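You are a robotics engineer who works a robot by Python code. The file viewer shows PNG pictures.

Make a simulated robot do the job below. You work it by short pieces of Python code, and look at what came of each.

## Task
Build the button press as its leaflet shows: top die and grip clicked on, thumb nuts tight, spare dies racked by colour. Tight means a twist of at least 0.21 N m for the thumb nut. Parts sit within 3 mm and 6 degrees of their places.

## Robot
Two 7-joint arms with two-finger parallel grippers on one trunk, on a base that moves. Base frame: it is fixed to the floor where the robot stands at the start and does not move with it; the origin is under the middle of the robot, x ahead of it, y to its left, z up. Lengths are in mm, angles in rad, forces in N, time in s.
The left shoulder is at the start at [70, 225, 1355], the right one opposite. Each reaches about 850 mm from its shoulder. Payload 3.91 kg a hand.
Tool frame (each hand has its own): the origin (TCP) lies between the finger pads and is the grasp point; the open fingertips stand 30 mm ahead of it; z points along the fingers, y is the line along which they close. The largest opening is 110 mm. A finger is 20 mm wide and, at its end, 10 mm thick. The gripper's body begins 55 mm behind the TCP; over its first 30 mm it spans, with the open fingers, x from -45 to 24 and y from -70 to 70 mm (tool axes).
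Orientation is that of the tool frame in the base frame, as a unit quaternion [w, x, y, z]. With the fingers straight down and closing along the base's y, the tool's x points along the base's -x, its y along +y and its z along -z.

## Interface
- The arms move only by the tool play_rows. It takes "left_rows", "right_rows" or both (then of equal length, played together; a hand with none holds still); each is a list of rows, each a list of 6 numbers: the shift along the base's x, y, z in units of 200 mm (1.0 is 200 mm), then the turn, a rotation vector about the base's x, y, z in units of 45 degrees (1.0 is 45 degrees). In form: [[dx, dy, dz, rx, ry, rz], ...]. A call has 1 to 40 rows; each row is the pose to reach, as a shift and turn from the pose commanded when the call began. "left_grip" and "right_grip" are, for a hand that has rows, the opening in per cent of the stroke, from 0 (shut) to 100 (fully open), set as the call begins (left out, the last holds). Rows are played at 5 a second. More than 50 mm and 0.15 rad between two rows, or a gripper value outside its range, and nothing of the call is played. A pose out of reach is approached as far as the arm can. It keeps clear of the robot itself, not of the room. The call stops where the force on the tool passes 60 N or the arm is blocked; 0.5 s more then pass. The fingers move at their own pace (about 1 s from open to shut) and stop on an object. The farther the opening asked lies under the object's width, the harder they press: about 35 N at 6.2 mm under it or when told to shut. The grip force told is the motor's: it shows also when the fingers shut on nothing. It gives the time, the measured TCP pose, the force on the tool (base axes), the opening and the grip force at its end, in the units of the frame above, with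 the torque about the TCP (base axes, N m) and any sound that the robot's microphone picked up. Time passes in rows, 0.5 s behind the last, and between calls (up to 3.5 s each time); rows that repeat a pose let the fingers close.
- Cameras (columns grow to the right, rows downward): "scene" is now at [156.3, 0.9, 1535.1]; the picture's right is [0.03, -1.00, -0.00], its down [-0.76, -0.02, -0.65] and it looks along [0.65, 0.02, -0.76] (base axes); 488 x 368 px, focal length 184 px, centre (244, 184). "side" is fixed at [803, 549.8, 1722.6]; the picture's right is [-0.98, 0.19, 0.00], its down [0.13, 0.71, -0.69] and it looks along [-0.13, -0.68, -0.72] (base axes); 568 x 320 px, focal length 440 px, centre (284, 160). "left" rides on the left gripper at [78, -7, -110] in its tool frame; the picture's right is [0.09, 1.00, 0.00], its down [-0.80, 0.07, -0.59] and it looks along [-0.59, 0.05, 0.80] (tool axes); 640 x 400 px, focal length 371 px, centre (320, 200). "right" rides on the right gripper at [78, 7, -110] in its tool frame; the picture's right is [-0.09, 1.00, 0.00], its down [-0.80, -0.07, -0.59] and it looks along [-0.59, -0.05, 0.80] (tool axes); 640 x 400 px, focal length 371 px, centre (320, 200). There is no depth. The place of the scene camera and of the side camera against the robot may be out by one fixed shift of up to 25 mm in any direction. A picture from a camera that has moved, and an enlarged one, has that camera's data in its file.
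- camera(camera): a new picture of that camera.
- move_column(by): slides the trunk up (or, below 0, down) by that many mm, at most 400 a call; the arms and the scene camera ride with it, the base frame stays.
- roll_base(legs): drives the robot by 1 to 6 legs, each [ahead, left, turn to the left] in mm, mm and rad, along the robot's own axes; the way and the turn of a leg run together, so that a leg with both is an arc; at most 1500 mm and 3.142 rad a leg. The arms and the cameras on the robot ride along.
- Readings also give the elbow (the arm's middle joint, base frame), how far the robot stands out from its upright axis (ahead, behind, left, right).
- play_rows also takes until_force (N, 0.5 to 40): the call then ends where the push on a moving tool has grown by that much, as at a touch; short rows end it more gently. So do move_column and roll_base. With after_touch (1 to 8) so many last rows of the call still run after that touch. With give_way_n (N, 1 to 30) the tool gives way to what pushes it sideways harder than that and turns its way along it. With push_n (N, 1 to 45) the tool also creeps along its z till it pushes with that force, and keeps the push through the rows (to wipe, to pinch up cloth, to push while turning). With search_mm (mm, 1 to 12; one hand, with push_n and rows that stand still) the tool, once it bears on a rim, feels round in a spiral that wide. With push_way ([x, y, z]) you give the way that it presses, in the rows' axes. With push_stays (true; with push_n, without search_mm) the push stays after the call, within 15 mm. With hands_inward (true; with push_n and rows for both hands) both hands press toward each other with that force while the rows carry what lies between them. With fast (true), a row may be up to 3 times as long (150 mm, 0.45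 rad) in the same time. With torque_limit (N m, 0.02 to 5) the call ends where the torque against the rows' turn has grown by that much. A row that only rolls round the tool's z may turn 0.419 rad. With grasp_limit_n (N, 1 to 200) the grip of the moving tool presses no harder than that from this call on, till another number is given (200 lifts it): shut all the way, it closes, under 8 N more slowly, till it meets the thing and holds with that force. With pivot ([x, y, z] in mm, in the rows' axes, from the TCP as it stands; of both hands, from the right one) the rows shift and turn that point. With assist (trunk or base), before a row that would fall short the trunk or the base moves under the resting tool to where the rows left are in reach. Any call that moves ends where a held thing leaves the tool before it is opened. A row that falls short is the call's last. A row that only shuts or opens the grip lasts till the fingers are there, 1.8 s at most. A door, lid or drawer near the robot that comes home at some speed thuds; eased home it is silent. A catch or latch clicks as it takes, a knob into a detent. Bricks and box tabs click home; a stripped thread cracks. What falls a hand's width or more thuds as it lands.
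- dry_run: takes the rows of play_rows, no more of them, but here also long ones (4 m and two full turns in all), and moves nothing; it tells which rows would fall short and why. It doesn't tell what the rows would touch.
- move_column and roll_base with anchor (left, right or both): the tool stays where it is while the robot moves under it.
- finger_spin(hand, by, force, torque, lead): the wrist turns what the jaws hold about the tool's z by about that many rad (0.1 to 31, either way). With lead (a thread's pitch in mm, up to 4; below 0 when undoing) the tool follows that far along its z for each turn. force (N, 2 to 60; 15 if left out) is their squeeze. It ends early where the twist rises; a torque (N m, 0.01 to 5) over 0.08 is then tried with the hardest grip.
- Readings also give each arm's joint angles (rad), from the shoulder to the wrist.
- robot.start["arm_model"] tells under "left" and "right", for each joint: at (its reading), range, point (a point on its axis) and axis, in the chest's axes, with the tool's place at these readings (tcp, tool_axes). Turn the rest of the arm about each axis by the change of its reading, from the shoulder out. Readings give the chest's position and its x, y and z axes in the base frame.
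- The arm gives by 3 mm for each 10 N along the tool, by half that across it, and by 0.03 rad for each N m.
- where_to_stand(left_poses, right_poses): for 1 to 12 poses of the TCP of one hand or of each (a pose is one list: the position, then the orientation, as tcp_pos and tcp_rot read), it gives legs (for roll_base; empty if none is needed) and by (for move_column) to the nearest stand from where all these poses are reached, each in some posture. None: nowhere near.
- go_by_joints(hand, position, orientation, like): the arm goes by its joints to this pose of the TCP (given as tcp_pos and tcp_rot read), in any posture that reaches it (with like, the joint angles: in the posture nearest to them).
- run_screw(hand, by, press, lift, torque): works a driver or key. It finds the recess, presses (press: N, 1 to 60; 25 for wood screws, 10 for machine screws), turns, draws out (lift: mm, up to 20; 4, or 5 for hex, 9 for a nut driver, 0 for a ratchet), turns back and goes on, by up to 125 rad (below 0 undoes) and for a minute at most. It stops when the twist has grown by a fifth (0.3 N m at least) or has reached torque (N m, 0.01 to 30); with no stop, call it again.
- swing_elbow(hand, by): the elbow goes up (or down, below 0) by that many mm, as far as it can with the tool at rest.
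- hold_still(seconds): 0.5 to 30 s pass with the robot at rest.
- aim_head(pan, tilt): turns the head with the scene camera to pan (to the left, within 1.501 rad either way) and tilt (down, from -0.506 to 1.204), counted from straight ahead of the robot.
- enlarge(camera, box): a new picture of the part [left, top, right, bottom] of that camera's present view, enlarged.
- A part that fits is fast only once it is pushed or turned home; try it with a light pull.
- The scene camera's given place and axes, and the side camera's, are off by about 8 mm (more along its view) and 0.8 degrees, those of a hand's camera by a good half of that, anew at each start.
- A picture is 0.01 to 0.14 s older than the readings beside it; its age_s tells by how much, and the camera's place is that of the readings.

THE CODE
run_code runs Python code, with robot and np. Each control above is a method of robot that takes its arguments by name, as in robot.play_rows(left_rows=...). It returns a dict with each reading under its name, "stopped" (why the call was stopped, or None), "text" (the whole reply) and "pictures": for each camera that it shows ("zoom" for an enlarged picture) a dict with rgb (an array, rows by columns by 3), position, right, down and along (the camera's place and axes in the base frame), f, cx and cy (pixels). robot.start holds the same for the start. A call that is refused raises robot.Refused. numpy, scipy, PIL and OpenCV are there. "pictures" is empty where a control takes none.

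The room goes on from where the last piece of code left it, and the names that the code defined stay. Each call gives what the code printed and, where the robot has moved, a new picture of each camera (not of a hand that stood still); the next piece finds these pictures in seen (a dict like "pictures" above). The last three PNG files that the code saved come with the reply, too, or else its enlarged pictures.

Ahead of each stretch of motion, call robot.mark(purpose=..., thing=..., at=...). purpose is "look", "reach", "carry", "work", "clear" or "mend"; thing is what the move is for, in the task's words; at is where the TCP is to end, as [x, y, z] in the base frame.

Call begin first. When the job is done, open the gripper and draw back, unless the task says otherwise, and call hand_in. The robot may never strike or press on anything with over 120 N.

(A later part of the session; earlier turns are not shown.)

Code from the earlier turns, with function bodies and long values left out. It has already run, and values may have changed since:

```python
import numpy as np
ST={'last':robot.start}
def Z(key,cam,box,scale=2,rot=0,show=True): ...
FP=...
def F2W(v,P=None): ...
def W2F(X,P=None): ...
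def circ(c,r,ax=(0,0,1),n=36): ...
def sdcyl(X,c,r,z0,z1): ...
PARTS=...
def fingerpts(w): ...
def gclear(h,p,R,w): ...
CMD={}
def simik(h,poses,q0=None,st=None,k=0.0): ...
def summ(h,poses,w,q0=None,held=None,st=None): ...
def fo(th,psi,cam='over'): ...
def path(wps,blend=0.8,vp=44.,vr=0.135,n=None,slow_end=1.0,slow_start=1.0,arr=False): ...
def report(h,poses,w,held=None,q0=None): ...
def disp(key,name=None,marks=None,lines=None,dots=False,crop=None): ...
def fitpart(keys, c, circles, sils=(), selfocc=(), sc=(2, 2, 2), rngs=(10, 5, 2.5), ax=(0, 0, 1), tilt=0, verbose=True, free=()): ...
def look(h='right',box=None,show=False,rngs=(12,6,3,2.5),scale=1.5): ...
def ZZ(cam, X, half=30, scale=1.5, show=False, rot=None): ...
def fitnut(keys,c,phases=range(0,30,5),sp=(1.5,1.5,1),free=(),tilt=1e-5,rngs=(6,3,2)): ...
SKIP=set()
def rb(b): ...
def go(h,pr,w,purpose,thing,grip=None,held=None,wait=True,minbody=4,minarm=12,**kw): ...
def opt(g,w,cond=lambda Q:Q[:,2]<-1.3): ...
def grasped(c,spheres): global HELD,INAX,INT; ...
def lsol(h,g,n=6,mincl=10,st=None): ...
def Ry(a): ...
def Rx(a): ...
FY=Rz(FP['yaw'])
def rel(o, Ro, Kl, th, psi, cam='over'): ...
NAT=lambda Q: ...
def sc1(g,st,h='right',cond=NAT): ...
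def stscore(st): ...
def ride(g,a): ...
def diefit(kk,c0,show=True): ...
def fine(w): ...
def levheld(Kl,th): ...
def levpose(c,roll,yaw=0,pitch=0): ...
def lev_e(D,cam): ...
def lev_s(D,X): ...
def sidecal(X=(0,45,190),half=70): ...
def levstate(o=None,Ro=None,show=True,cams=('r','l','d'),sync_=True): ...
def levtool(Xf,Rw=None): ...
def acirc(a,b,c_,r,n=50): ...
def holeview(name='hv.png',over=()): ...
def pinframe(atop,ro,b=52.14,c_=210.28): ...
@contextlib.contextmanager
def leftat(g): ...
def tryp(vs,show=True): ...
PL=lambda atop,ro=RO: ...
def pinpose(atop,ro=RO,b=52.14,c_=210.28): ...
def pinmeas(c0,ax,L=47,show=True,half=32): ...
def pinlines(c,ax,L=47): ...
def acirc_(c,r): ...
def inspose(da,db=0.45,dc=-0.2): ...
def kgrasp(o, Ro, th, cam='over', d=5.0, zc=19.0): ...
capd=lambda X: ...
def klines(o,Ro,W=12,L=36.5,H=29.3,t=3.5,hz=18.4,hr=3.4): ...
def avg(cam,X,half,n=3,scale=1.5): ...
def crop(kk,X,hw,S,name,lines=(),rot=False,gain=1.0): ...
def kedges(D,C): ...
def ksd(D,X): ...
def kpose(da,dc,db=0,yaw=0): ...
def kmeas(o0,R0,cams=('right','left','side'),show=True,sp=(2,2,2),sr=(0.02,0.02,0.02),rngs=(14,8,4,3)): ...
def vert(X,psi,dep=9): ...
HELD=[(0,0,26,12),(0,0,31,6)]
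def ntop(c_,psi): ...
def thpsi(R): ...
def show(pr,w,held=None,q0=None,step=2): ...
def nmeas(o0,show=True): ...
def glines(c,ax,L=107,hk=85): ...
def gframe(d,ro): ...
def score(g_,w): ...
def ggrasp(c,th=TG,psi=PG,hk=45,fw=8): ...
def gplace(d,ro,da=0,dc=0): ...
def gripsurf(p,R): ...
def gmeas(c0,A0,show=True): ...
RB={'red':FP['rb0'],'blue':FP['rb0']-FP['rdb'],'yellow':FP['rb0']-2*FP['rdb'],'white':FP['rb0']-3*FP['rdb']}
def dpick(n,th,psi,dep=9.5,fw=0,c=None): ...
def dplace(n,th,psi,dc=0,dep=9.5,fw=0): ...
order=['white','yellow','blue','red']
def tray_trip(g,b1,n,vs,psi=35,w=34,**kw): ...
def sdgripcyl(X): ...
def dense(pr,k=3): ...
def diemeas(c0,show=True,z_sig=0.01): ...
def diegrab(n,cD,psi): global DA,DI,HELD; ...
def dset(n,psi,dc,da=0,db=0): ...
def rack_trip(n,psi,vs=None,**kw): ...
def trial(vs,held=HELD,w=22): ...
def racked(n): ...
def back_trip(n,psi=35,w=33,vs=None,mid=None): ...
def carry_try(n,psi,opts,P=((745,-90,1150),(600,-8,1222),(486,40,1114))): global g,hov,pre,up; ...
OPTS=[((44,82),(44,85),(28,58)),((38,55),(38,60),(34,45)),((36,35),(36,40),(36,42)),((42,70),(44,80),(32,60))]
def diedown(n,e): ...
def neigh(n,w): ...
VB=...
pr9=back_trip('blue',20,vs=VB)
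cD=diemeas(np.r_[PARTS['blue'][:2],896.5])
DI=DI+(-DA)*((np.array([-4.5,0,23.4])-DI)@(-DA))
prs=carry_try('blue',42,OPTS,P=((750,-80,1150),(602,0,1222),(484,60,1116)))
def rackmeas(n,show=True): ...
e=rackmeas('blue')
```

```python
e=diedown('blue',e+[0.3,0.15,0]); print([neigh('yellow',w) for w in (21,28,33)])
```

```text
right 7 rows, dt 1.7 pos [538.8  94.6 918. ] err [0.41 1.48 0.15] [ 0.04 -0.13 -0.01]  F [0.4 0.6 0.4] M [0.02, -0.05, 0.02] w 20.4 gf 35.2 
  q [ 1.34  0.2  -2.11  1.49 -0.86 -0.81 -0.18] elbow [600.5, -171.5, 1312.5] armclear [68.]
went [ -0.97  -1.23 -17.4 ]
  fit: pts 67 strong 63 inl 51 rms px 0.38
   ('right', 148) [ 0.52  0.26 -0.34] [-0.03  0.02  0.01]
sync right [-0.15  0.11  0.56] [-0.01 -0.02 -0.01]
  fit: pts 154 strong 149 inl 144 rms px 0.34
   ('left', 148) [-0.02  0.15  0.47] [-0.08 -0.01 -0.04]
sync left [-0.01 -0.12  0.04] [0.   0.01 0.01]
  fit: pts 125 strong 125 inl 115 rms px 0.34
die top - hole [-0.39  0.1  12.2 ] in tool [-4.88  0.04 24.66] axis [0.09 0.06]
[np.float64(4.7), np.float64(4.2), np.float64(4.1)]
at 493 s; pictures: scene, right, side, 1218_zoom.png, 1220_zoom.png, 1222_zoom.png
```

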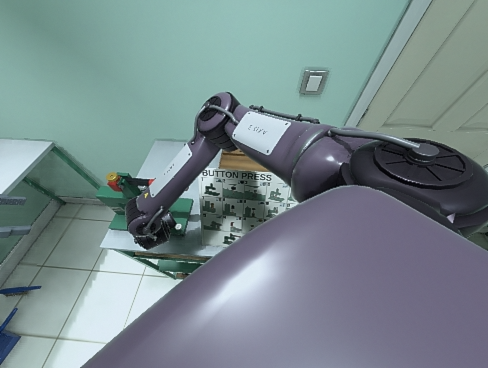

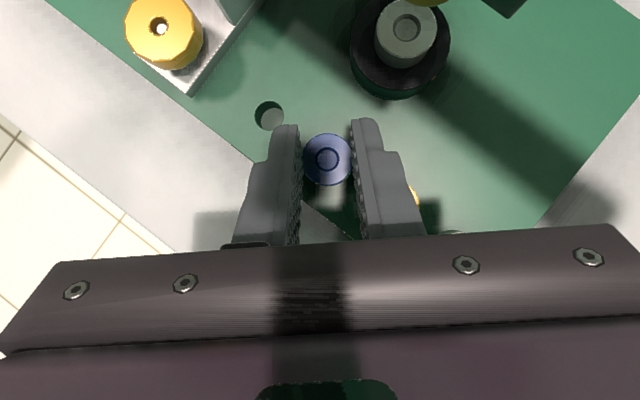

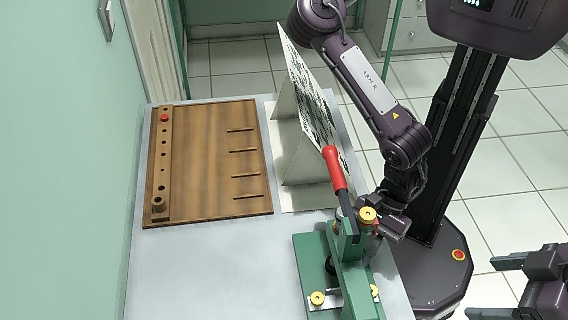

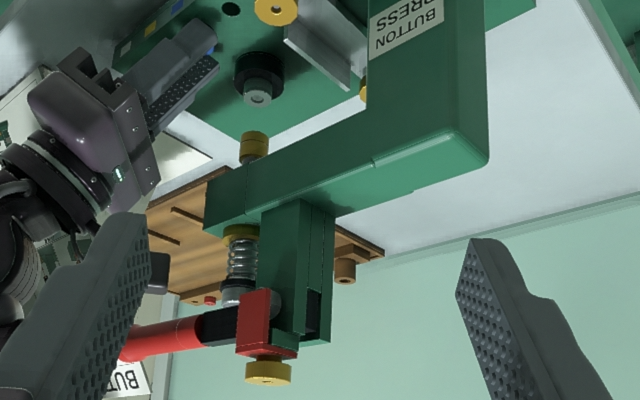

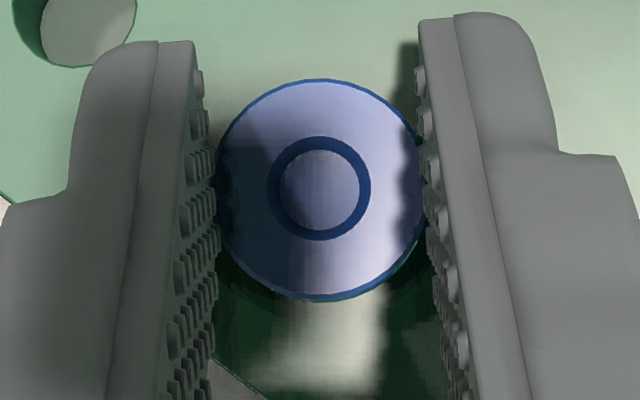

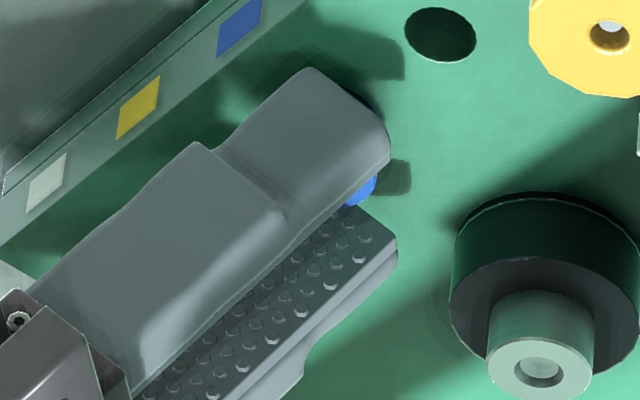

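```python
racked('blue')
for psi in (0,15):
  for os_ in (((23,50),(23,62),(27,48)),((30,55),(30,65),(30,55)),((26,55),(26,65),(28,58))):
    VB=[(np.array(p_,float),fo(*o_)) for p_,o_ in zip(((748,-88,1150),(600,0,1222),(480,60,1116)),os_)]
    print(psi,os_,end=' '); back_trip('red',psi,vs=VB)
```

```text
0 ((23, 50), (23, 62), (27, 48)) {'n': 26, 'err': 0.0, 'arm': 54, 'at': 12, 'lm': 0.02, 'j': 5, 'lat': 6, 'dq': 0.17, 'qend': array([ 1.24,  1.48, -2.1 ,  1.31, -0.28, -0.28, -0.81]), 'el': array([ 628., -528., 1365.])} body 37 fing 26
0 ((30, 55), (30, 65), (30, 55)) {'n': 26, 'err': 0.0, 'arm': 46, 'at': 12, 'lm': 0.12, 'j': 5, 'lat': 6, 'dq': 0.16, 'qend': array([ 1.33,  1.48, -2.2 ,  1.31, -0.27, -0.28, -0.79]), 'el': array([ 629., -526., 1366.])} body 38 fing 26
0 ((26, 55), (26, 65), (28, 58)) {'n': 26, 'err': 0.0, 'arm': 54, 'at': 12, 'lm': 0.14, 'j': 5, 'lat': 8, 'dq': 0.14, 'qend': array([ 1.35,  1.48, -2.23,  1.31, -0.27, -0.28, -0.79]), 'el': array([ 629., -526., 1367.])} body 38 fing 26
15 ((23, 50), (23, 62), (27, 48)) {'n': 26, 'err': 0.0, 'arm': 55, 'at': 12, 'lm': 0.02, 'j': 5, 'lat': 6, 'dq': 0.18, 'qend': array([ 1.24,  1.52, -2.17,  1.28, -0.12, -0.1 , -1.05]), 'el': array([ 621., -537., 1368.])} body 38 fing 26
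15 ((30, 55), (30, 65), (30, 55)) {'n': 26, 'err': 0.0, 'arm': 47, 'at': 12, 'lm': 0.12, 'j': 5, 'lat': 6, 'dq': 0.16, 'qend': array([ 1.33,  1.52, -2.27,  1.28, -0.11, -0.1 , -1.04]), 'el': array([ 622., -536., 1369.])} body 38 fing 26
15 ((26, 55), (26, 65), (28, 58)) {'n': 26, 'err': 0.0, 'arm': 54, 'at': 12, 'lm': 0.14, 'j': 5, 'lat': 8, 'dq': 0.14, 'qend': array([ 1.36,  1.51, -2.29,  1.28, -0.11, -0.1 , -1.04]), 'el': array([ 623., -535., 1369.])} body 38 fing 26
at 493 s; pictures: none, as the robot has not moved
```

```python
VB=[(np.array(p_,float),fo(*o_)) for p_,o_ in zip(((748,-88,1150),(596,-4,1226),(478,56,1122)),((26,55),(26,65),(28,58)))]
PARTS['red'][1]=-427.5
pr9=back_trip('red',12,vs=VB)
SKIP.add('rblue'); r=go('right',pr9,33,'reach','red die',grip=30); SKIP.clear()
cD=diemeas(np.r_[PARTS['red'][:2],896.5]); print(cD)
kl=look('left',box=[150,0,500,250]); disp(ZZ('left',F2W((FP['ra'],RB['blue'],6)),40,1.5))
```

```text
{'n': 26, 'err': 0.0, 'arm': 52, 'at': 12, 'lm': 0.12, 'j': 5, 'lat': 8, 'dq': 0.14, 'qend': array([ 1.34,  1.51, -2.27,  1.29, -0.14, -0.13, -1.  ]), 'el': array([ 623., -535., 1369.])} body 38 fing 26
body[leaf,frame,parts,room] [49. 23. 85. 58.] fing [48.  4. 11. 25.]
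right 27 rows, dt 6.9 pos [ 946.3 -428.8  935.9] err [ 1.04  0.43 -1.05] [0.2  0.24 0.  ]  F [-0.1 -1.  -0.5] M [-0.02, 0.01, -0.01] w 33.4 gf 0.1 
  q [ 1.36  1.54 -2.27  1.32 -0.14 -0.14 -1.01] elbow [622.5, -539.2, 1371.8] armclear [72.]
  posture off plan by 0.03
  fit: pts 72 strong 72 inl 65 rms px 0.39
[ 955.71 -428.71  896.5 ]
  fit: pts 158 strong 154 inl 152 rms px 0.31
   ('left', 149) [-0.18  0.12  0.91] [-0.08  0.02 -0.01]
sync left [ 1.85 -1.31  0.11] [ 0.04  0.08 -0.05]
at 500 s; pictures: scene, right, side, r581.png, l583.png
```

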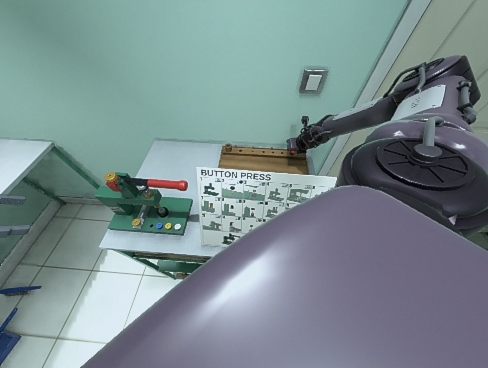

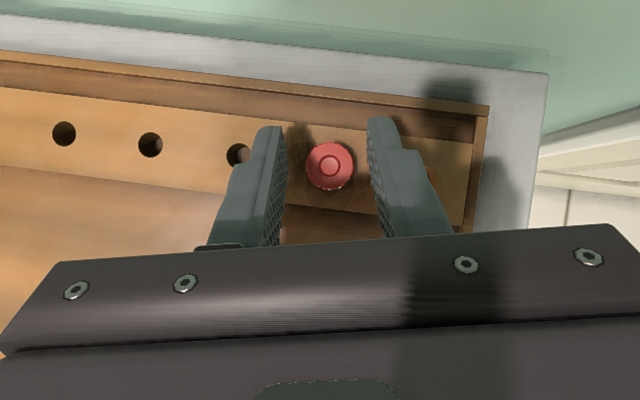

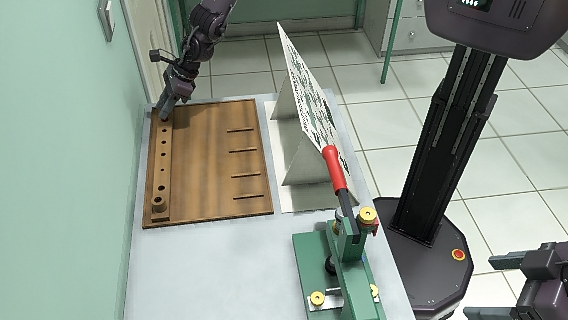

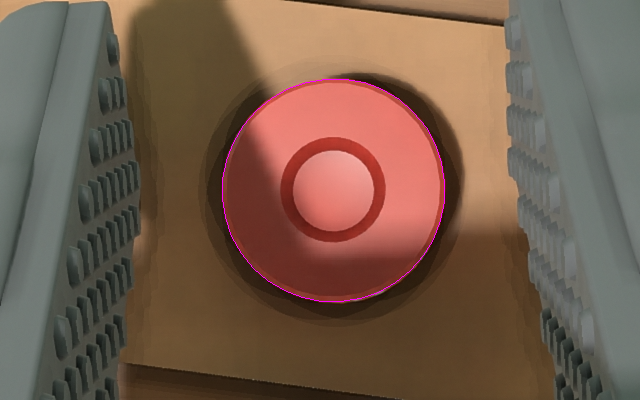

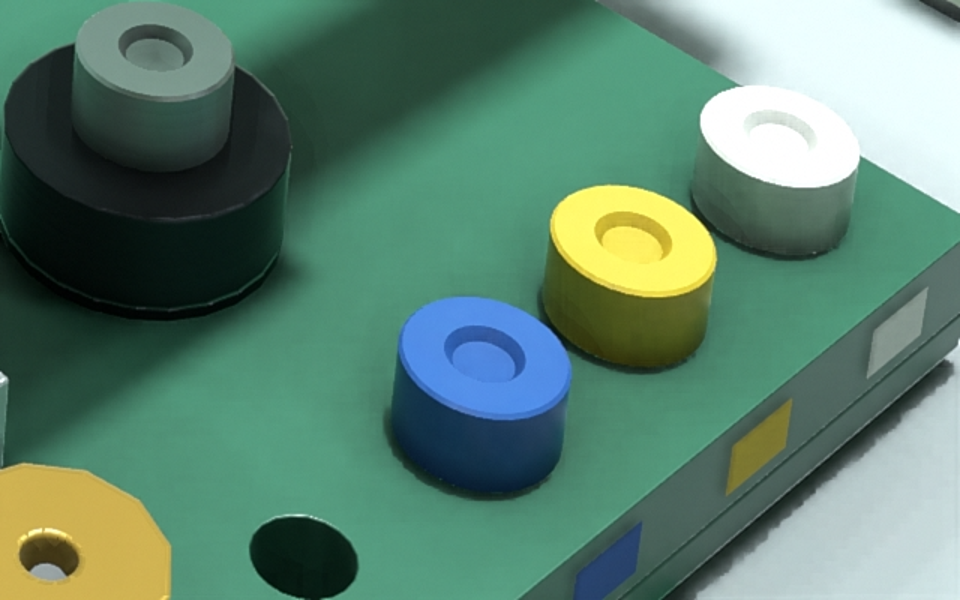

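```python
diegrab('red',cD,12)
DI=DI+(-DA)*((np.array([-4.7,0,23.8])-DI)@(-DA)); DI[1]=0.1; print(DI)
for psi in (30,35,40,45):
    gq=dset('red',psi,0.7); print(psi,score(gq,29),'| hover',score(dset('red',psi,18),21)[:20],'| pre',score(dset('red',psi,55,-12),21)[:20],'blue',sdcyl(W2F(fingerpts(29)@gq[1].T+gq[0]),(FP['ra'],RB['blue']),11,0,13).min().round(1),'nut',sdcyl(W2F(fingerpts(29)@gq[1].T+gq[0]),(-54,75),14,0,28.3).min().round(1))
```

```text
right 3 rows, dt 1.0 pos [ 944.9 -429.8  917.6] err [-0.47  0.97 -0.41] [ 0.26  0.23 -0.25]  F [ 0.   0.1 -1. ] M [0.02, -0.03, -0.01] w 33.4 gf 0.0 
  q [ 1.3   1.47 -2.29  1.27 -0.08 -0.14 -0.95] elbow [632.0, -528.8, 1360.1] armclear [67.]
  fit: pts 72 strong 72 inl 59 rms px 0.37
K - die: ahead, side, up [-0.3 -0.8 -9.1]
right 1 rows, dt 0.8 pos [ 944.7 -429.3  917.3] err [-0.62  1.37 -0.67] [-0.16  0.02 -0.1 ]  F [0.6 0.3 1.1] M [-0.02, -0.02, -0.02] w 19.9 gf 35.1 
  q [ 1.3   1.47 -2.29  1.27 -0.08 -0.15 -0.95] elbow [632.0, -528.8, 1360.1] armclear [67.]
  >> None ['left_mean force: [0.24, -0.41, -0.03]', 'right_mean force: [0.12, -0.37, 0.04]']
  fit: pts 72 strong 72 inl 42 rms px 0.57
in hand [-4.17  1.05 22.69] [ 0.59  0.   -0.81]
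[-4.88  0.1  23.67]
30 b19 f1 c70 l0.52 [ 0.4  0.1 -1.1  1.3  0.6 -1.3 -2.3] | hover b18 f10 c69 l0.52 [  | pre b29 f31 c66 l0.48 [  blue 0.8 nut 3.8
35 b19 f2 c74 l0.49 [ 1.3  0.1 -2.   1.3 -1.  -0.8 -0.2] | hover b19 f9 c86 l0.46 [ 1 | pre b29 f30 c66 l0.42 [  blue 2.3 nut 3.8
40 b17 f4 c69 l0.55 [ 0.4  0.2 -1.   1.4  0.5 -1.2 -2.5] | hover b14 f9 c75 l0.54 [ 1 | pre b27 f28 c96 l0.43 [  blue 4.2 nut 4.4
45 b13 f5 c69 l0.49 [ 0.3  0.2 -0.9  1.4  0.4 -1.1 -2.5] | hover b9 f10 c69 l0.49 [ 1 | pre b22 f27 c89 l0.51 [  blue 5.5 nut 5.5
at 502 s; pictures: scene, right, side, r585.png
```

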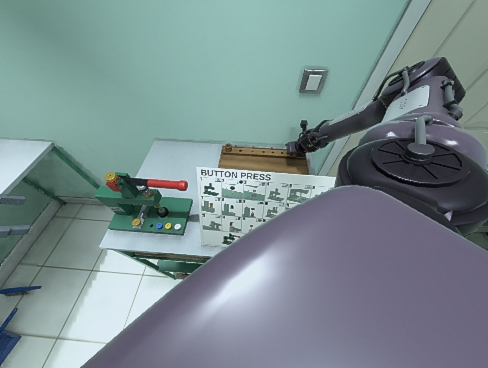

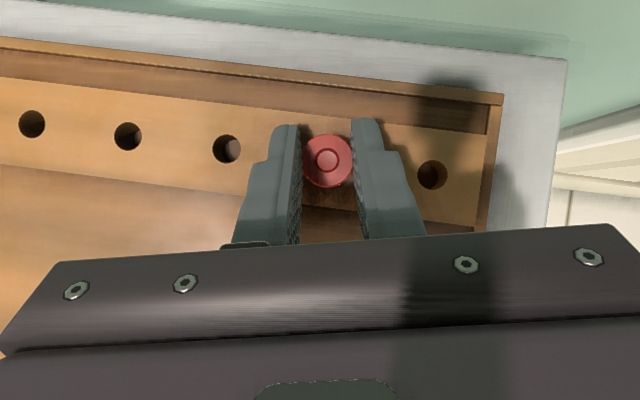

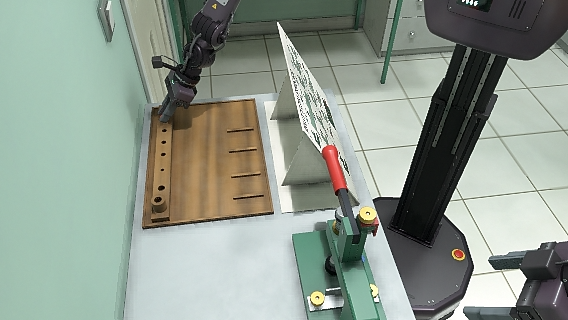

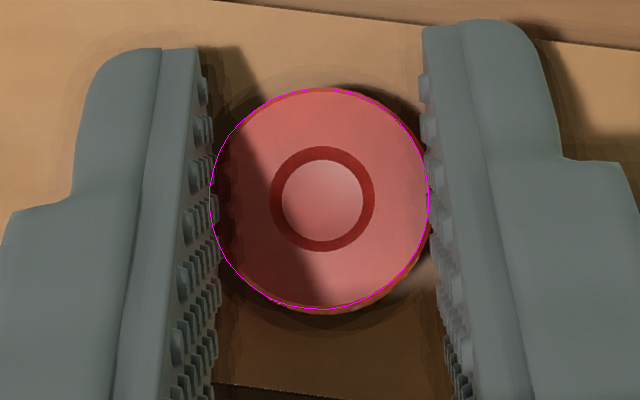

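```python
g=CMD['right']; up=(g[0]+[0,0,42],g[1]); hov=dset('red',40,17); pre=dset('red',40,50,-22,-4)
vs=[(np.array(p_,float),fo(*o_)) for p_,o_ in zip(((748,-85,1150),(596,-4,1228),(474,66,1120)),OPTS[0])]
pr8,info=trial(vs); print(info)
print([tuple(round(float(x.min())) for x in gclear('right',p_,R_,21)) for p_,R_ in pr8[-12:]])
```

```text
(27, 47, 0.16, 5, 42, 38, 37, array([ 1.35,  0.12, -2.06,  1.36, -0.92, -0.73, -0.18]))
[(52, 67), (70, 77), (94, 56), (88, 46), (82, 58), (78, 70), (57, 59), (50, 45), (44, 38), (31, 33), (20, 16), (14, 9)]
at 502 s; pictures: none, as the robot has not moved
```

```python
r=go('right',pr8,21,'carry','red die',held=HELD)
e=rackmeas('red')
```

```text
body[leaf,frame,parts,room] [42. 14. 79. 58.] fing [47.  9. 14. 29.] held [50.  5. -2. 13.]
right 27 rows, dt 6.6 pos [539.9 127.3 933.3] err [ 0.2  -0.69 -1.4 ] [ 0.18 -0.03  0.23]  F [ 0.4 -0.1 -0.5] M [0.03, -0.02, 0.02] w 19.9 gf 35.3 
  q [ 1.38  0.11 -2.09  1.39 -0.93 -0.73 -0.13] elbow [588.2, -151.0, 1320.2] armclear [86.]
  posture off plan by 0.05
  fit: pts 52 strong 48 inl 39 rms px 0.4
   ('right', 152) [ 1.16 -0.41  0.2 ] [0.04 0.04 0.04]
sync right [ 0.82 -1.46 -0.85] [ 0.15 -0.04  0.07]
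  fit: pts 145 strong 142 inl 139 rms px 0.33
   ('left', 152) [-0.47  0.07  0.27] [-0.06 -0.04 -0.01]
sync left [-1.9   1.5  -0.12] [-0.05 -0.09  0.05]
  fit: pts 121 strong 121 inl 114 rms px 0.35
die top - hole [ 0.79 -1.39 29.09] in tool [-4.48  0.02 23.04] axis [-0.04 -0.18]
at 508 s; pictures: scene, right, side, r588.png, l589.png
```

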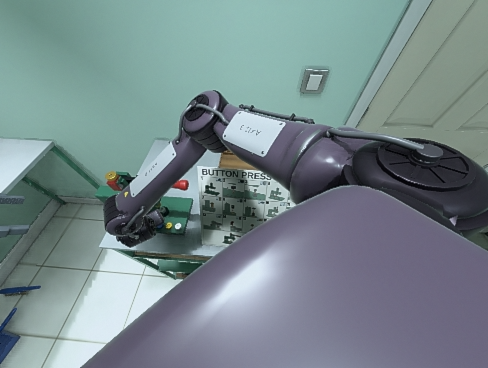

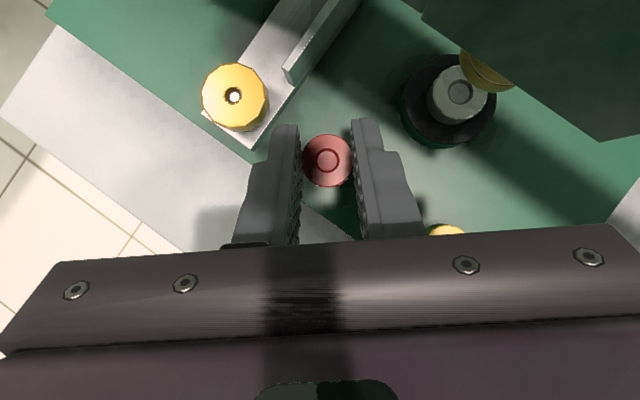

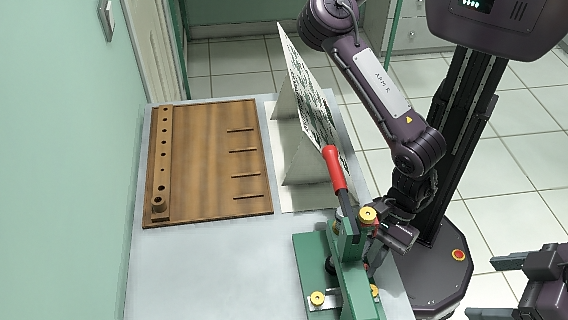

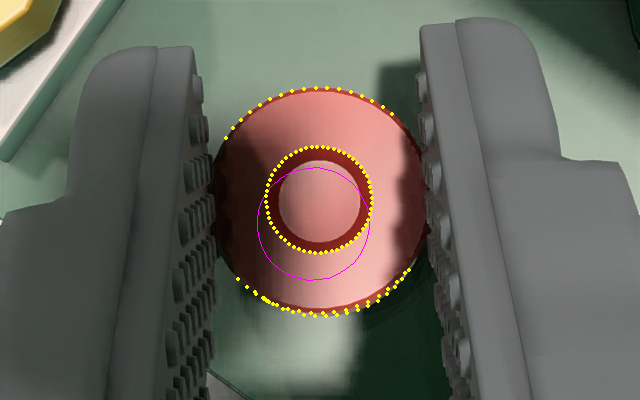

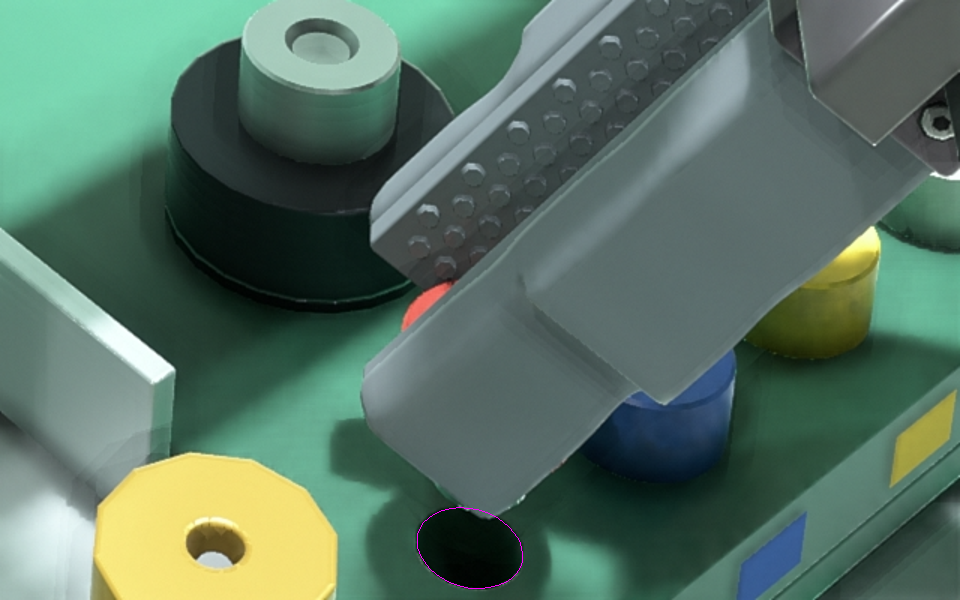

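```python
kr=look('right',box=[0,0,640,260],show=True)
kn=ZZ('right',F2W((-54,75,28.2)),20,1.5); SKIP.add('nutF'); on,ph,D_,Rn=fitnut([kn],F2W((-54,75,28.2)),sp=(2,2,0.01),rngs=(12,6,3)); SKIP.clear(); print(W2F(on)); disp(kn,dots=True)
e=rackmeas('red',show=False)
```

```text
fit: pts 52 strong 48 inl 39 rms px 0.38
   ('right', 152) [ 1.18 -0.4   0.21] [0.04 0.04 0.04]
sync right [ 0.01 -0.02 -0.02] [-0.  0.  0.]
[-53.9   75.02  28.2 ]
  fit: pts 52 strong 48 inl 39 rms px 0.37
   ('right', 152) [ 1.17 -0.4   0.2 ] [0.04 0.04 0.04]
sync right [-0.01  0.01  0.01] [ 0.  0. -0.]
  fit: pts 142 strong 139 inl 136 rms px 0.34
   ('left', 152) [-0.47  0.07  0.3 ] [-0.06 -0.04 -0.01]
sync left [ 0.03 -0.02 -0.01] [-0.  0.  0.]
  fit: pts 121 strong 121 inl 114 rms px 0.35
die top - hole [ 0.8  -1.4  29.07] in tool [-4.49  0.02 23.05] axis [-0.03 -0.18]
at 508 s; pictures: r590.png, r591.png
```

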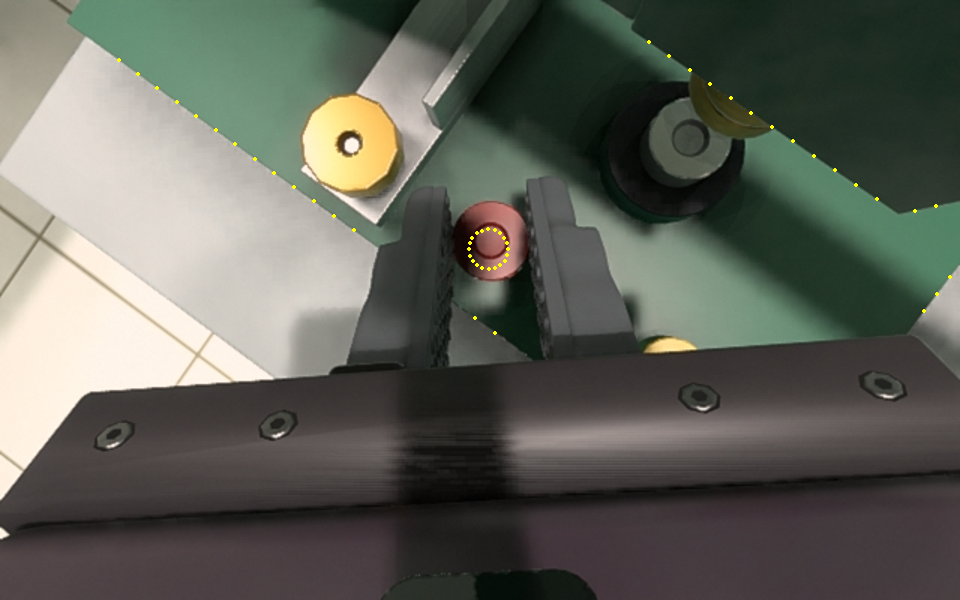

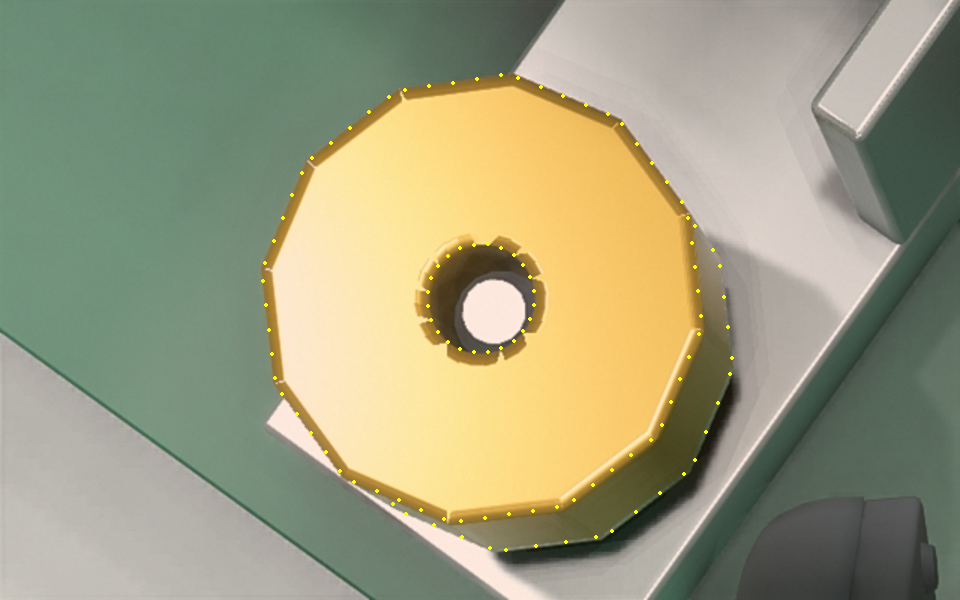

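```python
e=diedown('red',e+[0.15,0.2,0]); print([neigh('blue',w) for w in (21,26,29)])
```

```text
right 7 rows, dt 1.7 pos [538.5 128.9 917.3] err [-1.13  1.22  1.07] [0.1  0.05 0.15]  F [ 0.8  0.7 -0.1] M [0.01, -0.01, 0.0] w 19.9 gf 34.7 
  q [ 1.34  0.09 -2.11  1.34 -0.89 -0.73 -0.15] elbow [580.4, -151.6, 1306.4] armclear [79.]
went [ -1.44   1.56 -16.  ]
  fit: pts 43 strong 39 inl 32 rms px 0.48
   ('right', 153) [-0.21 -1.2   0.28] [ 0.05 -0.    0.04]
sync right [0.06 1.31 0.46] [0.09 0.01 0.02]
  fit: pts 115 strong 112 inl 109 rms px 0.32
   ('left', 153) [-0.45  0.04  0.43] [-0.06 -0.03 -0.02]
sync left [ 0.1  -0.11 -0.06] [ 0.  0. -0.]
  fit: pts 121 strong 121 inl 112 rms px 0.38
die top - hole [-0.3   1.26 12.46] in tool [-4.35  0.   22.79] axis [-0.01 -0.29]
[np.float64(4.2), np.float64(3.9), np.float64(3.6)]
at 510 s; pictures: scene, right, side, 1259_zoom.png, 1261_zoom.png, 1263_zoom.png
```

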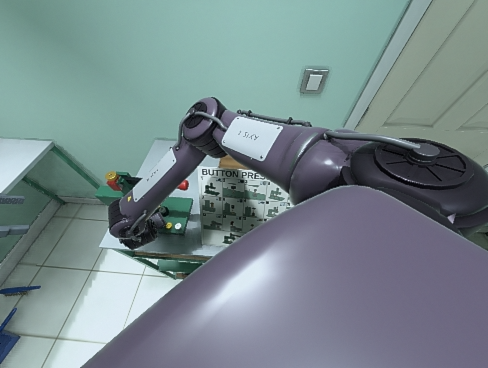

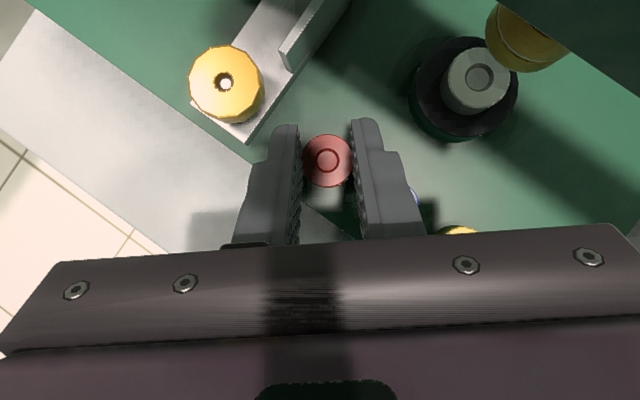

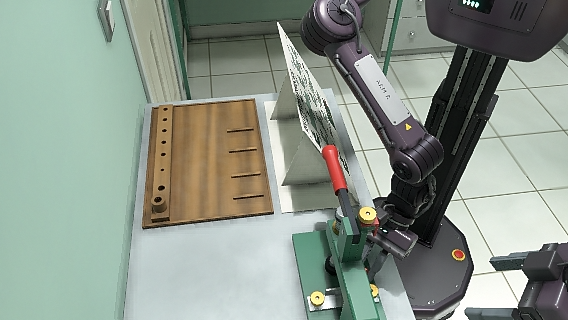

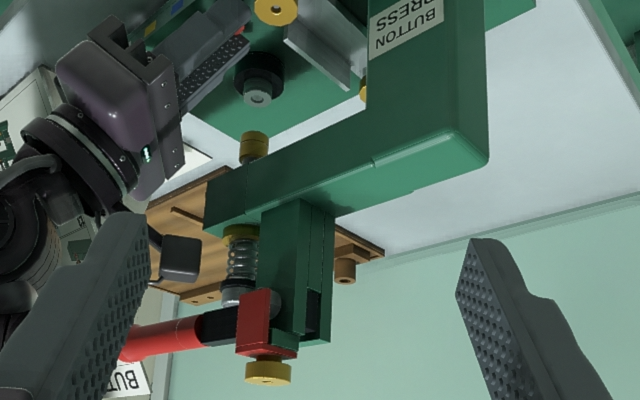

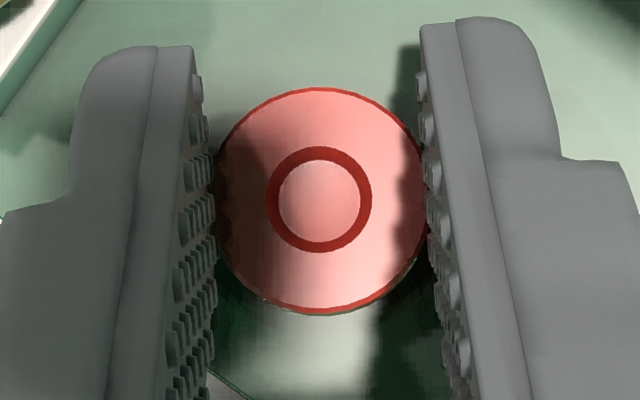

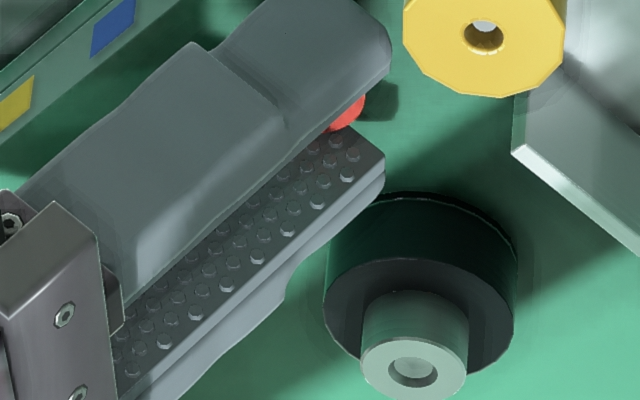

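```python
racked('red'); g=CMD['right']
u1=(g[0]+[0,0,18]-FY[:,0]*2,g[1]); u2=(g[0]+[0,0,52]-FY[:,0]*30-FY[:,1]*8,g[1])
prA=path([g,u1,u2],vp=24,slow_end=0.5,slow_start=1.5); SKIP.add('rred'); print([tuple(round(float(x.min())) for x in gclear('right',p_,R_,28)) for p_,R_ in [g]+prA]); SKIP.clear()
qA=simik('right',prA)[0][-1]
for P_,o_ in (((420,40,1050),(45,40)),((400,0,1060),(50,40)),((410,-20,1080),(55,45)),((430,20,1080),(50,50))):
    pr=path([u2,(np.array(P_,float),fo(*o_))],slow_start=0.7,slow_end=2); print(P_,o_,summ('right',pr,110,qA)); report('right',pr[2:],110)
```

```text
[(18, 3), (15, 4), (19, 9), (32, 27), (45, 43)]
(420, 40, 1050) (45, 40) {'n': 6, 'err': 0.0, 'arm': 95, 'at': 0, 'lm': 0.0, 'j': 5, 'lat': 2, 'dq': 0.29, 'qend': array([ 1.77, -0.31, -2.2 ,  1.91, -1.46, -0.56,  0.94]), 'el': array([ 482.,  -81., 1434.])}
body[leaf,frame,parts,room] [134. 111. 315. 176.] fing [102.  80. 255. 129.]
(400, 0, 1060) (50, 40) {'n': 7, 'err': 31.2, 'arm': 94, 'at': 0, 'lm': 0.0, 'j': 5, 'lat': 2, 'dq': 0.37, 'qend': array([ 1.88, -0.4 , -2.22,  2.07, -1.46, -0.52,  1.15]), 'el': array([ 453.,  -78., 1460.])}
body[leaf,frame,parts,room] [130. 110. 310. 170.] fing [ 93.  88. 248. 126.]
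(410, -20, 1080) (55, 45) {'n': 7, 'err': 45.4, 'arm': 93, 'at': 0, 'lm': 0.0, 'j': 5, 'lat': 2, 'dq': 0.43, 'qend': array([ 1.98, -0.4 , -2.24,  2.22, -1.46, -0.58,  1.22]), 'el': array([ 448.,  -84., 1485.])}
body[leaf,frame,parts,room] [126. 103. 305. 175.] fing [ 86.  81. 244. 137.]
(430, 20, 1080) (50, 50) {'n': 6, 'err': 0.0, 'arm': 93, 'at': 0, 'lm': 0.0, 'j': 5, 'lat': 2, 'dq': 0.28, 'qend': array([ 1.89, -0.29, -2.24,  2.13, -1.46, -0.69,  1.  ]), 'el': array([ 481.,  -88., 1467.])}
body[leaf,frame,parts,room] [128.  98. 310. 188.] fing [ 97.  75. 254. 149.]
at 510 s; pictures: none, as the robot has not moved
```

```python
for P_ in ((420,30,1060),(400,0,1080),(420,60,1080)):
  for o_ in ((20,50),(25,70),(35,80),(15,60),(30,60)):
    pr=path([u2,(np.array(P_,float),fo(*o_))],slow_start=0.7,slow_end=2); s=summ('right',pr,110,qA); b,f=gclear('right',*pr[-1],110); print(P_,o_,s['n'],s['err'],s['lm'],s['j'],s['qend'],b.round(),f.round())
```

```text
(420, 30, 1060) (20, 50) 6 0.0 0.02 5 [ 1.51  0.22 -1.78  1.96 -1.45 -0.48  0.19] [153. 115. 347. 239.] [113. 100. 283. 165.]
(420, 30, 1060) (25, 70) 7 0.0 0.29 5 [ 1.61  0.32 -1.91  2.08 -1.18 -0.55 -0.2 ] [148. 110. 333. 232.] [115.  96. 282. 165.]
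(420, 30, 1060) (35, 80) 8 0.0 0.32 4 [ 1.7   0.39 -2.09  2.19 -0.84 -0.73 -0.48] [138. 109. 322. 219.] [121.  95. 286. 166.]
(420, 30, 1060) (15, 60) 6 0.0 0.12 5 [ 1.55  0.27 -1.79  1.95 -1.35 -0.36 -0.07] [148. 109. 343. 243.] [112.  97. 282. 165.]
(420, 30, 1060) (30, 60) 6 0.0 0.12 5 [ 1.56  0.23 -1.89  2.07 -1.34 -0.68  0.1 ] [153. 115. 339. 229.] [113.  96. 282. 166.]
(400, 0, 1080) (20, 50) 7 0.0 0.0 5 [ 1.62  0.18 -1.82  2.1  -1.46 -0.4   0.37] [179. 137. 369. 261.] [123. 117. 302. 185.]
(400, 0, 1080) (25, 70) 7 0.0 0.15 5 [ 1.62  0.3  -1.85  2.21 -1.32 -0.55 -0.03] [174. 130. 358. 255.] [120. 109. 300. 185.]
(400, 0, 1080) (35, 80) 8 0.0 0.2 4 [ 1.69  0.38 -2.01  2.31 -1.03 -0.77 -0.29] [163. 129. 346. 242.] [123. 109. 302. 186.]
(400, 0, 1080) (15, 60) 7 0.0 0.03 5 [ 1.56  0.27 -1.74  2.09 -1.44 -0.35  0.08] [173. 129. 365. 263.] [120. 112. 301. 185.]
(400, 0, 1080) (30, 60) 7 0.0 0.0 5 [ 1.61  0.18 -1.87  2.2  -1.46 -0.64  0.31] [179. 137. 364. 252.] [121. 111. 301. 186.]
(420, 60, 1080) (20, 50) 6 0.0 0.0 5 [ 1.55  0.17 -1.74  1.86 -1.46 -0.41  0.14] [165. 123. 369. 259.] [137. 103. 305. 185.]
(420, 60, 1080) (25, 70) 7 0.0 0.25 5 [ 1.63  0.27 -1.85  2.   -1.21 -0.48 -0.23] [160. 117. 353. 252.] [142.  95. 305. 185.]
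(420, 60, 1080) (35, 80) 8 0.0 0.39 4 [ 1.71  0.35 -2.01  2.12 -0.91 -0.65 -0.46] [149. 115. 342. 239.] [143.  94. 310. 186.]
(420, 60, 1080) (15, 60) 6 0.0 0.09 5 [ 1.58  0.22 -1.74  1.86 -1.37 -0.3  -0.11] [157. 116. 364. 263.] [138.  98. 304. 185.]
(420, 60, 1080) (30, 60) 6 0.0 0.11 5 [ 1.59  0.2  -1.83  1.99 -1.35 -0.61  0.05] [165. 124. 358. 248.] [140.  97. 304. 186.]
at 510 s; pictures: none, as the robot has not moved
```

```python
END=(np.array([410,20,1070.]),fo(26,70))
print(gclear('right',*u2,110))
SKIP.add('rred'); r=go('right',prA,28,'clear','red die',grip=25); SKIP.clear()
prB=path([CMD['right'],END],slow_start=0.7,slow_end=2)
r=go('right',prB,110,'clear','button press',grip=100,wait=False)
kl=look('left',box=[150,0,500,250]); sidecal()
Z('f1','left',[170,0,470,250],2,180); Z('f2','scene',[85,155,215,250],2,0); Z('f3','side',[270,130,430,320],2,0)
```

```text
(array([121.77,  45.29, 265.52, 125.61]), array([112.75,  22.53, 226.25,  75.28]))
body[leaf,frame,parts,room] [106.  15. 227.  74.] fing [139.   3. 243.  23.]
right 5 rows, dt 1.9 pos [508.7 120.8 968.5] err [-0.67 -1.13 -0.3 ] [-0.11  0.11 -0.01]  F [-1.   0.9  1.2] M [0.0, -0.01, 0.0] w 27.3 gf 0.1 
  q [ 1.4   0.1  -1.99  1.49 -1.11 -0.78 -0.  ] elbow [584.4, -147.9, 1325.3] armclear [94.]
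  posture off plan by 0.02
body[leaf,frame,parts,room] [118.  59. 272. 141.] fing [103.  28. 229.  88.]
right 7 rows, dt 1.9 pos [ 409.5   20.2 1069.4] err [-0.5  0.2 -0.6] [-0.23 -0.11 -0.23]  F [ 0.9 -0.6 -0.1] M [0.02, 0.02, 0.01] w 110.1 gf 0.1 
  q [ 1.67  0.26 -1.92  2.15 -1.22 -0.55 -0.07] elbow [621.1, -180.9, 1407.4] armclear [104.]
  posture off plan by 0.07
  fit: pts 144 strong 142 inl 138 rms px 0.32
   ('left', 155) [-0.44  0.64  0.29] [-0.1  -0.03 -0.  ]
sync left [-0.24 -0.16  0.5 ] [-0.03 -0.03 -0.  ]
  fit: pts 148 strong 145 inl 138 rms px 0.45
   ('side', 0) [ 0.37 -0.2  -0.16] [ 0.03 -0.03 -0.02]
at 514 s; pictures: scene, right, side, f1.png, f2.png, f3.png
```

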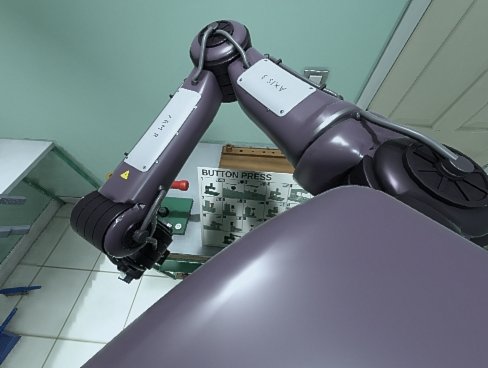

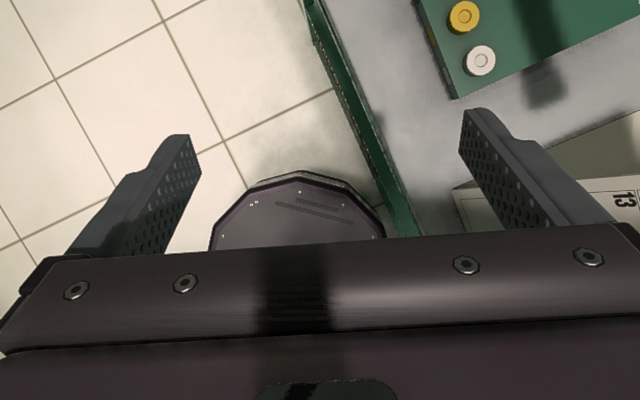

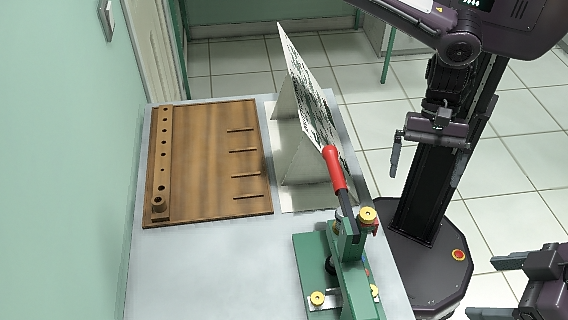

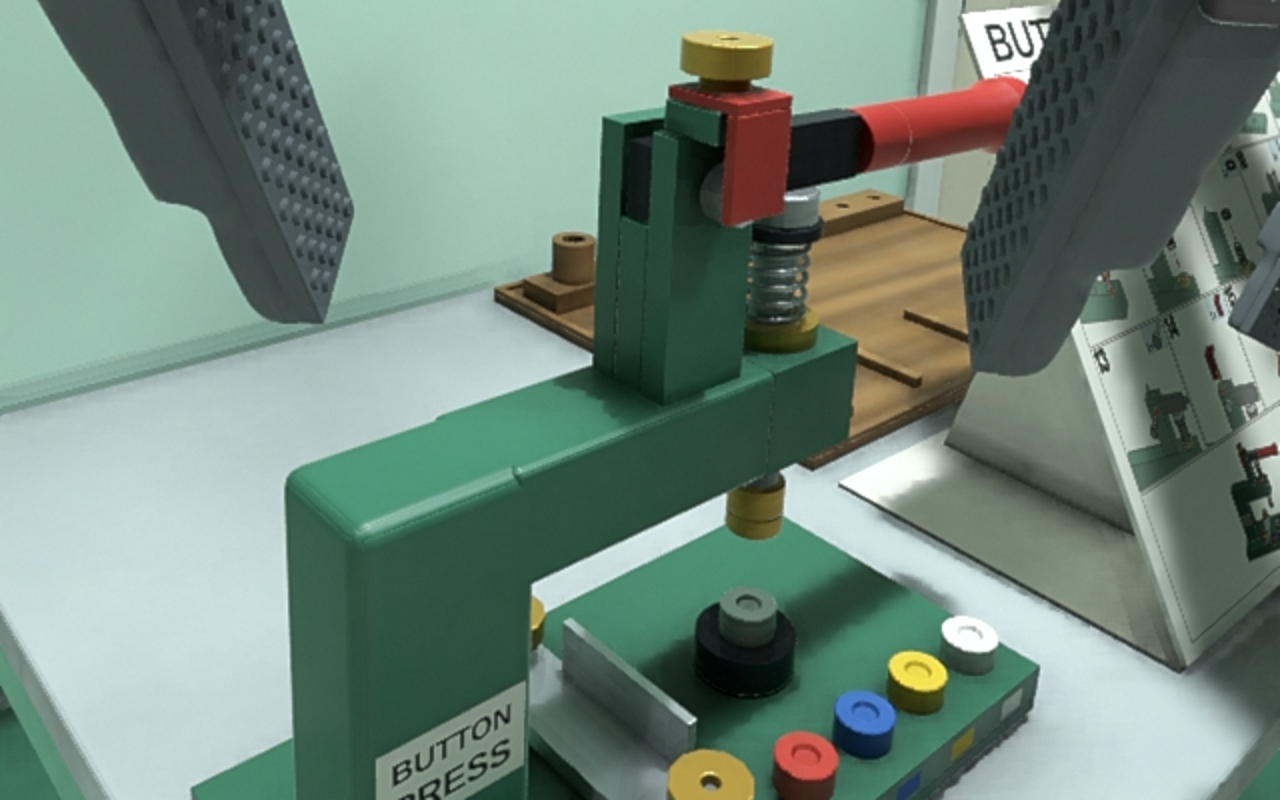

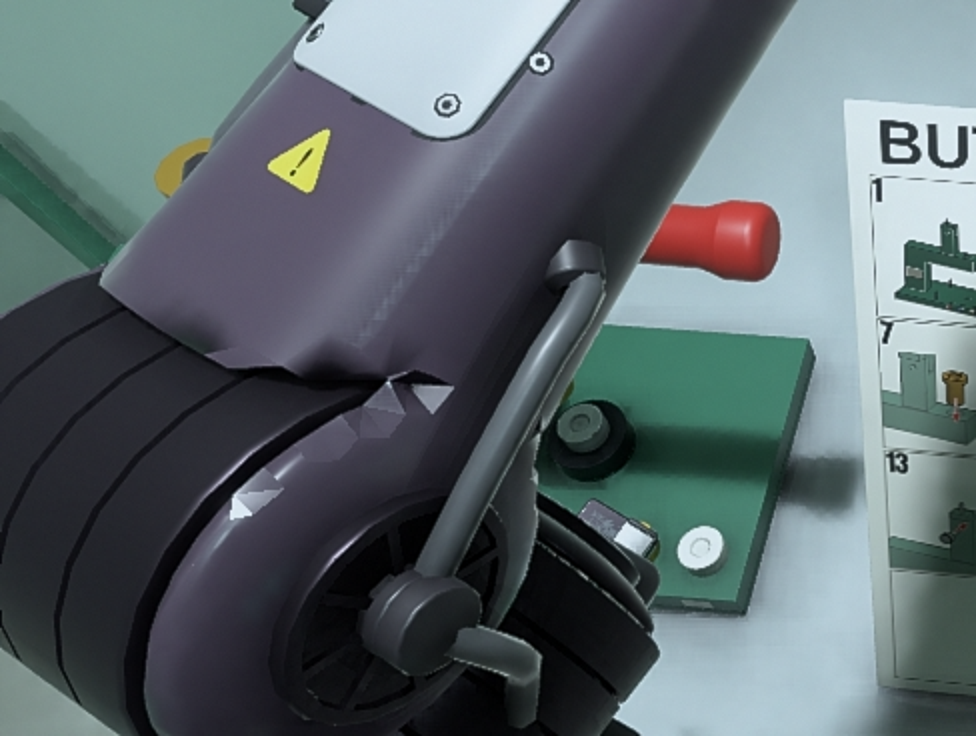

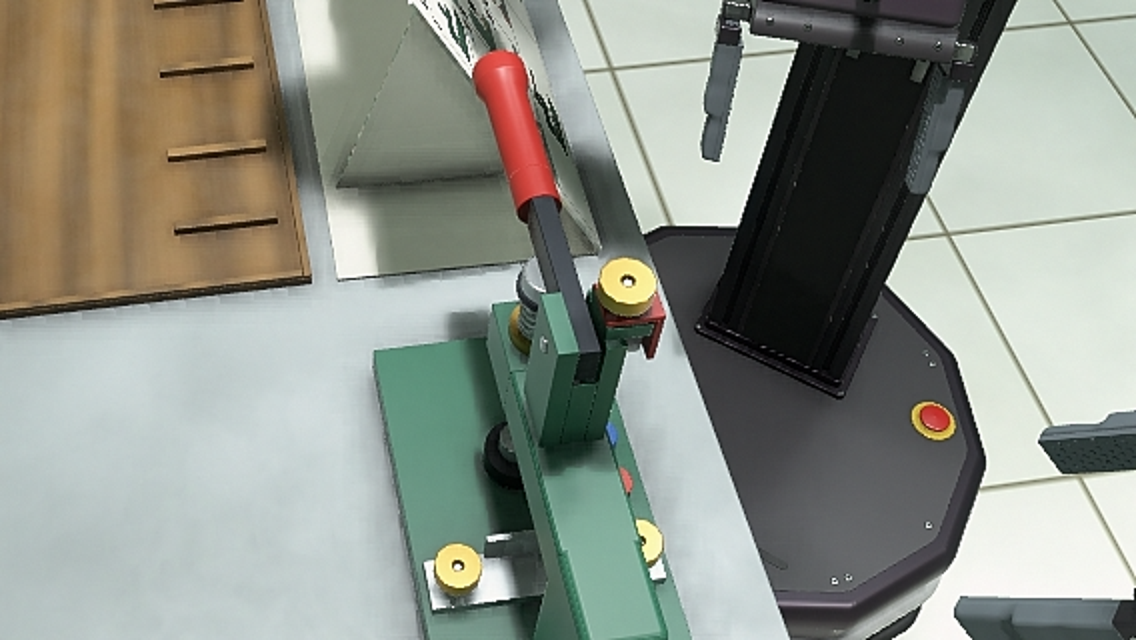

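```python
for n in order:
    SKIP.add('r'+n); X=F2W((FP['ra'],RB[n],12.8)); kk=ZZ('left',X-[0,0,5],18,1)
    c_=fitpart([kk],X,[(-0.6,11.0),(-0.01,5.15),(-12.4,11.0)],sils=[(11.0,-12,-1)],selfocc=[(11.0,-12.9,-0.6)],rngs=(10,5,2.5),tilt=0.03,sc=(0.5,0.5,1.5),verbose=False); SKIP.clear()
    print(n,(W2F(c_)-[FP['ra'],RB[n],0]).round(1),'tilt',np.degrees(ST['axis'][:2]).round(1))
disp(ZZ('left',F2W((-54,-20,6)),48,1.5)); disp(ZZ('left',F2W((0,0,55)),45,1.5)); disp(ZZ('left',F2W((0,0,205)),55,1.5))
```

```text
white [ 0.1  0.1 12.8] tilt [-0.3  0.2]
yellow [ 0.7  0.5 12.2] tilt [-0.3  0.3]
blue [-0.1  0.1 11.9] tilt [-0.2  0.3]
red [-0.4 -0.4 12.2] tilt [-0.2  0.5]
at 514 s; pictures: l606.png, l607.png, l608.png
```

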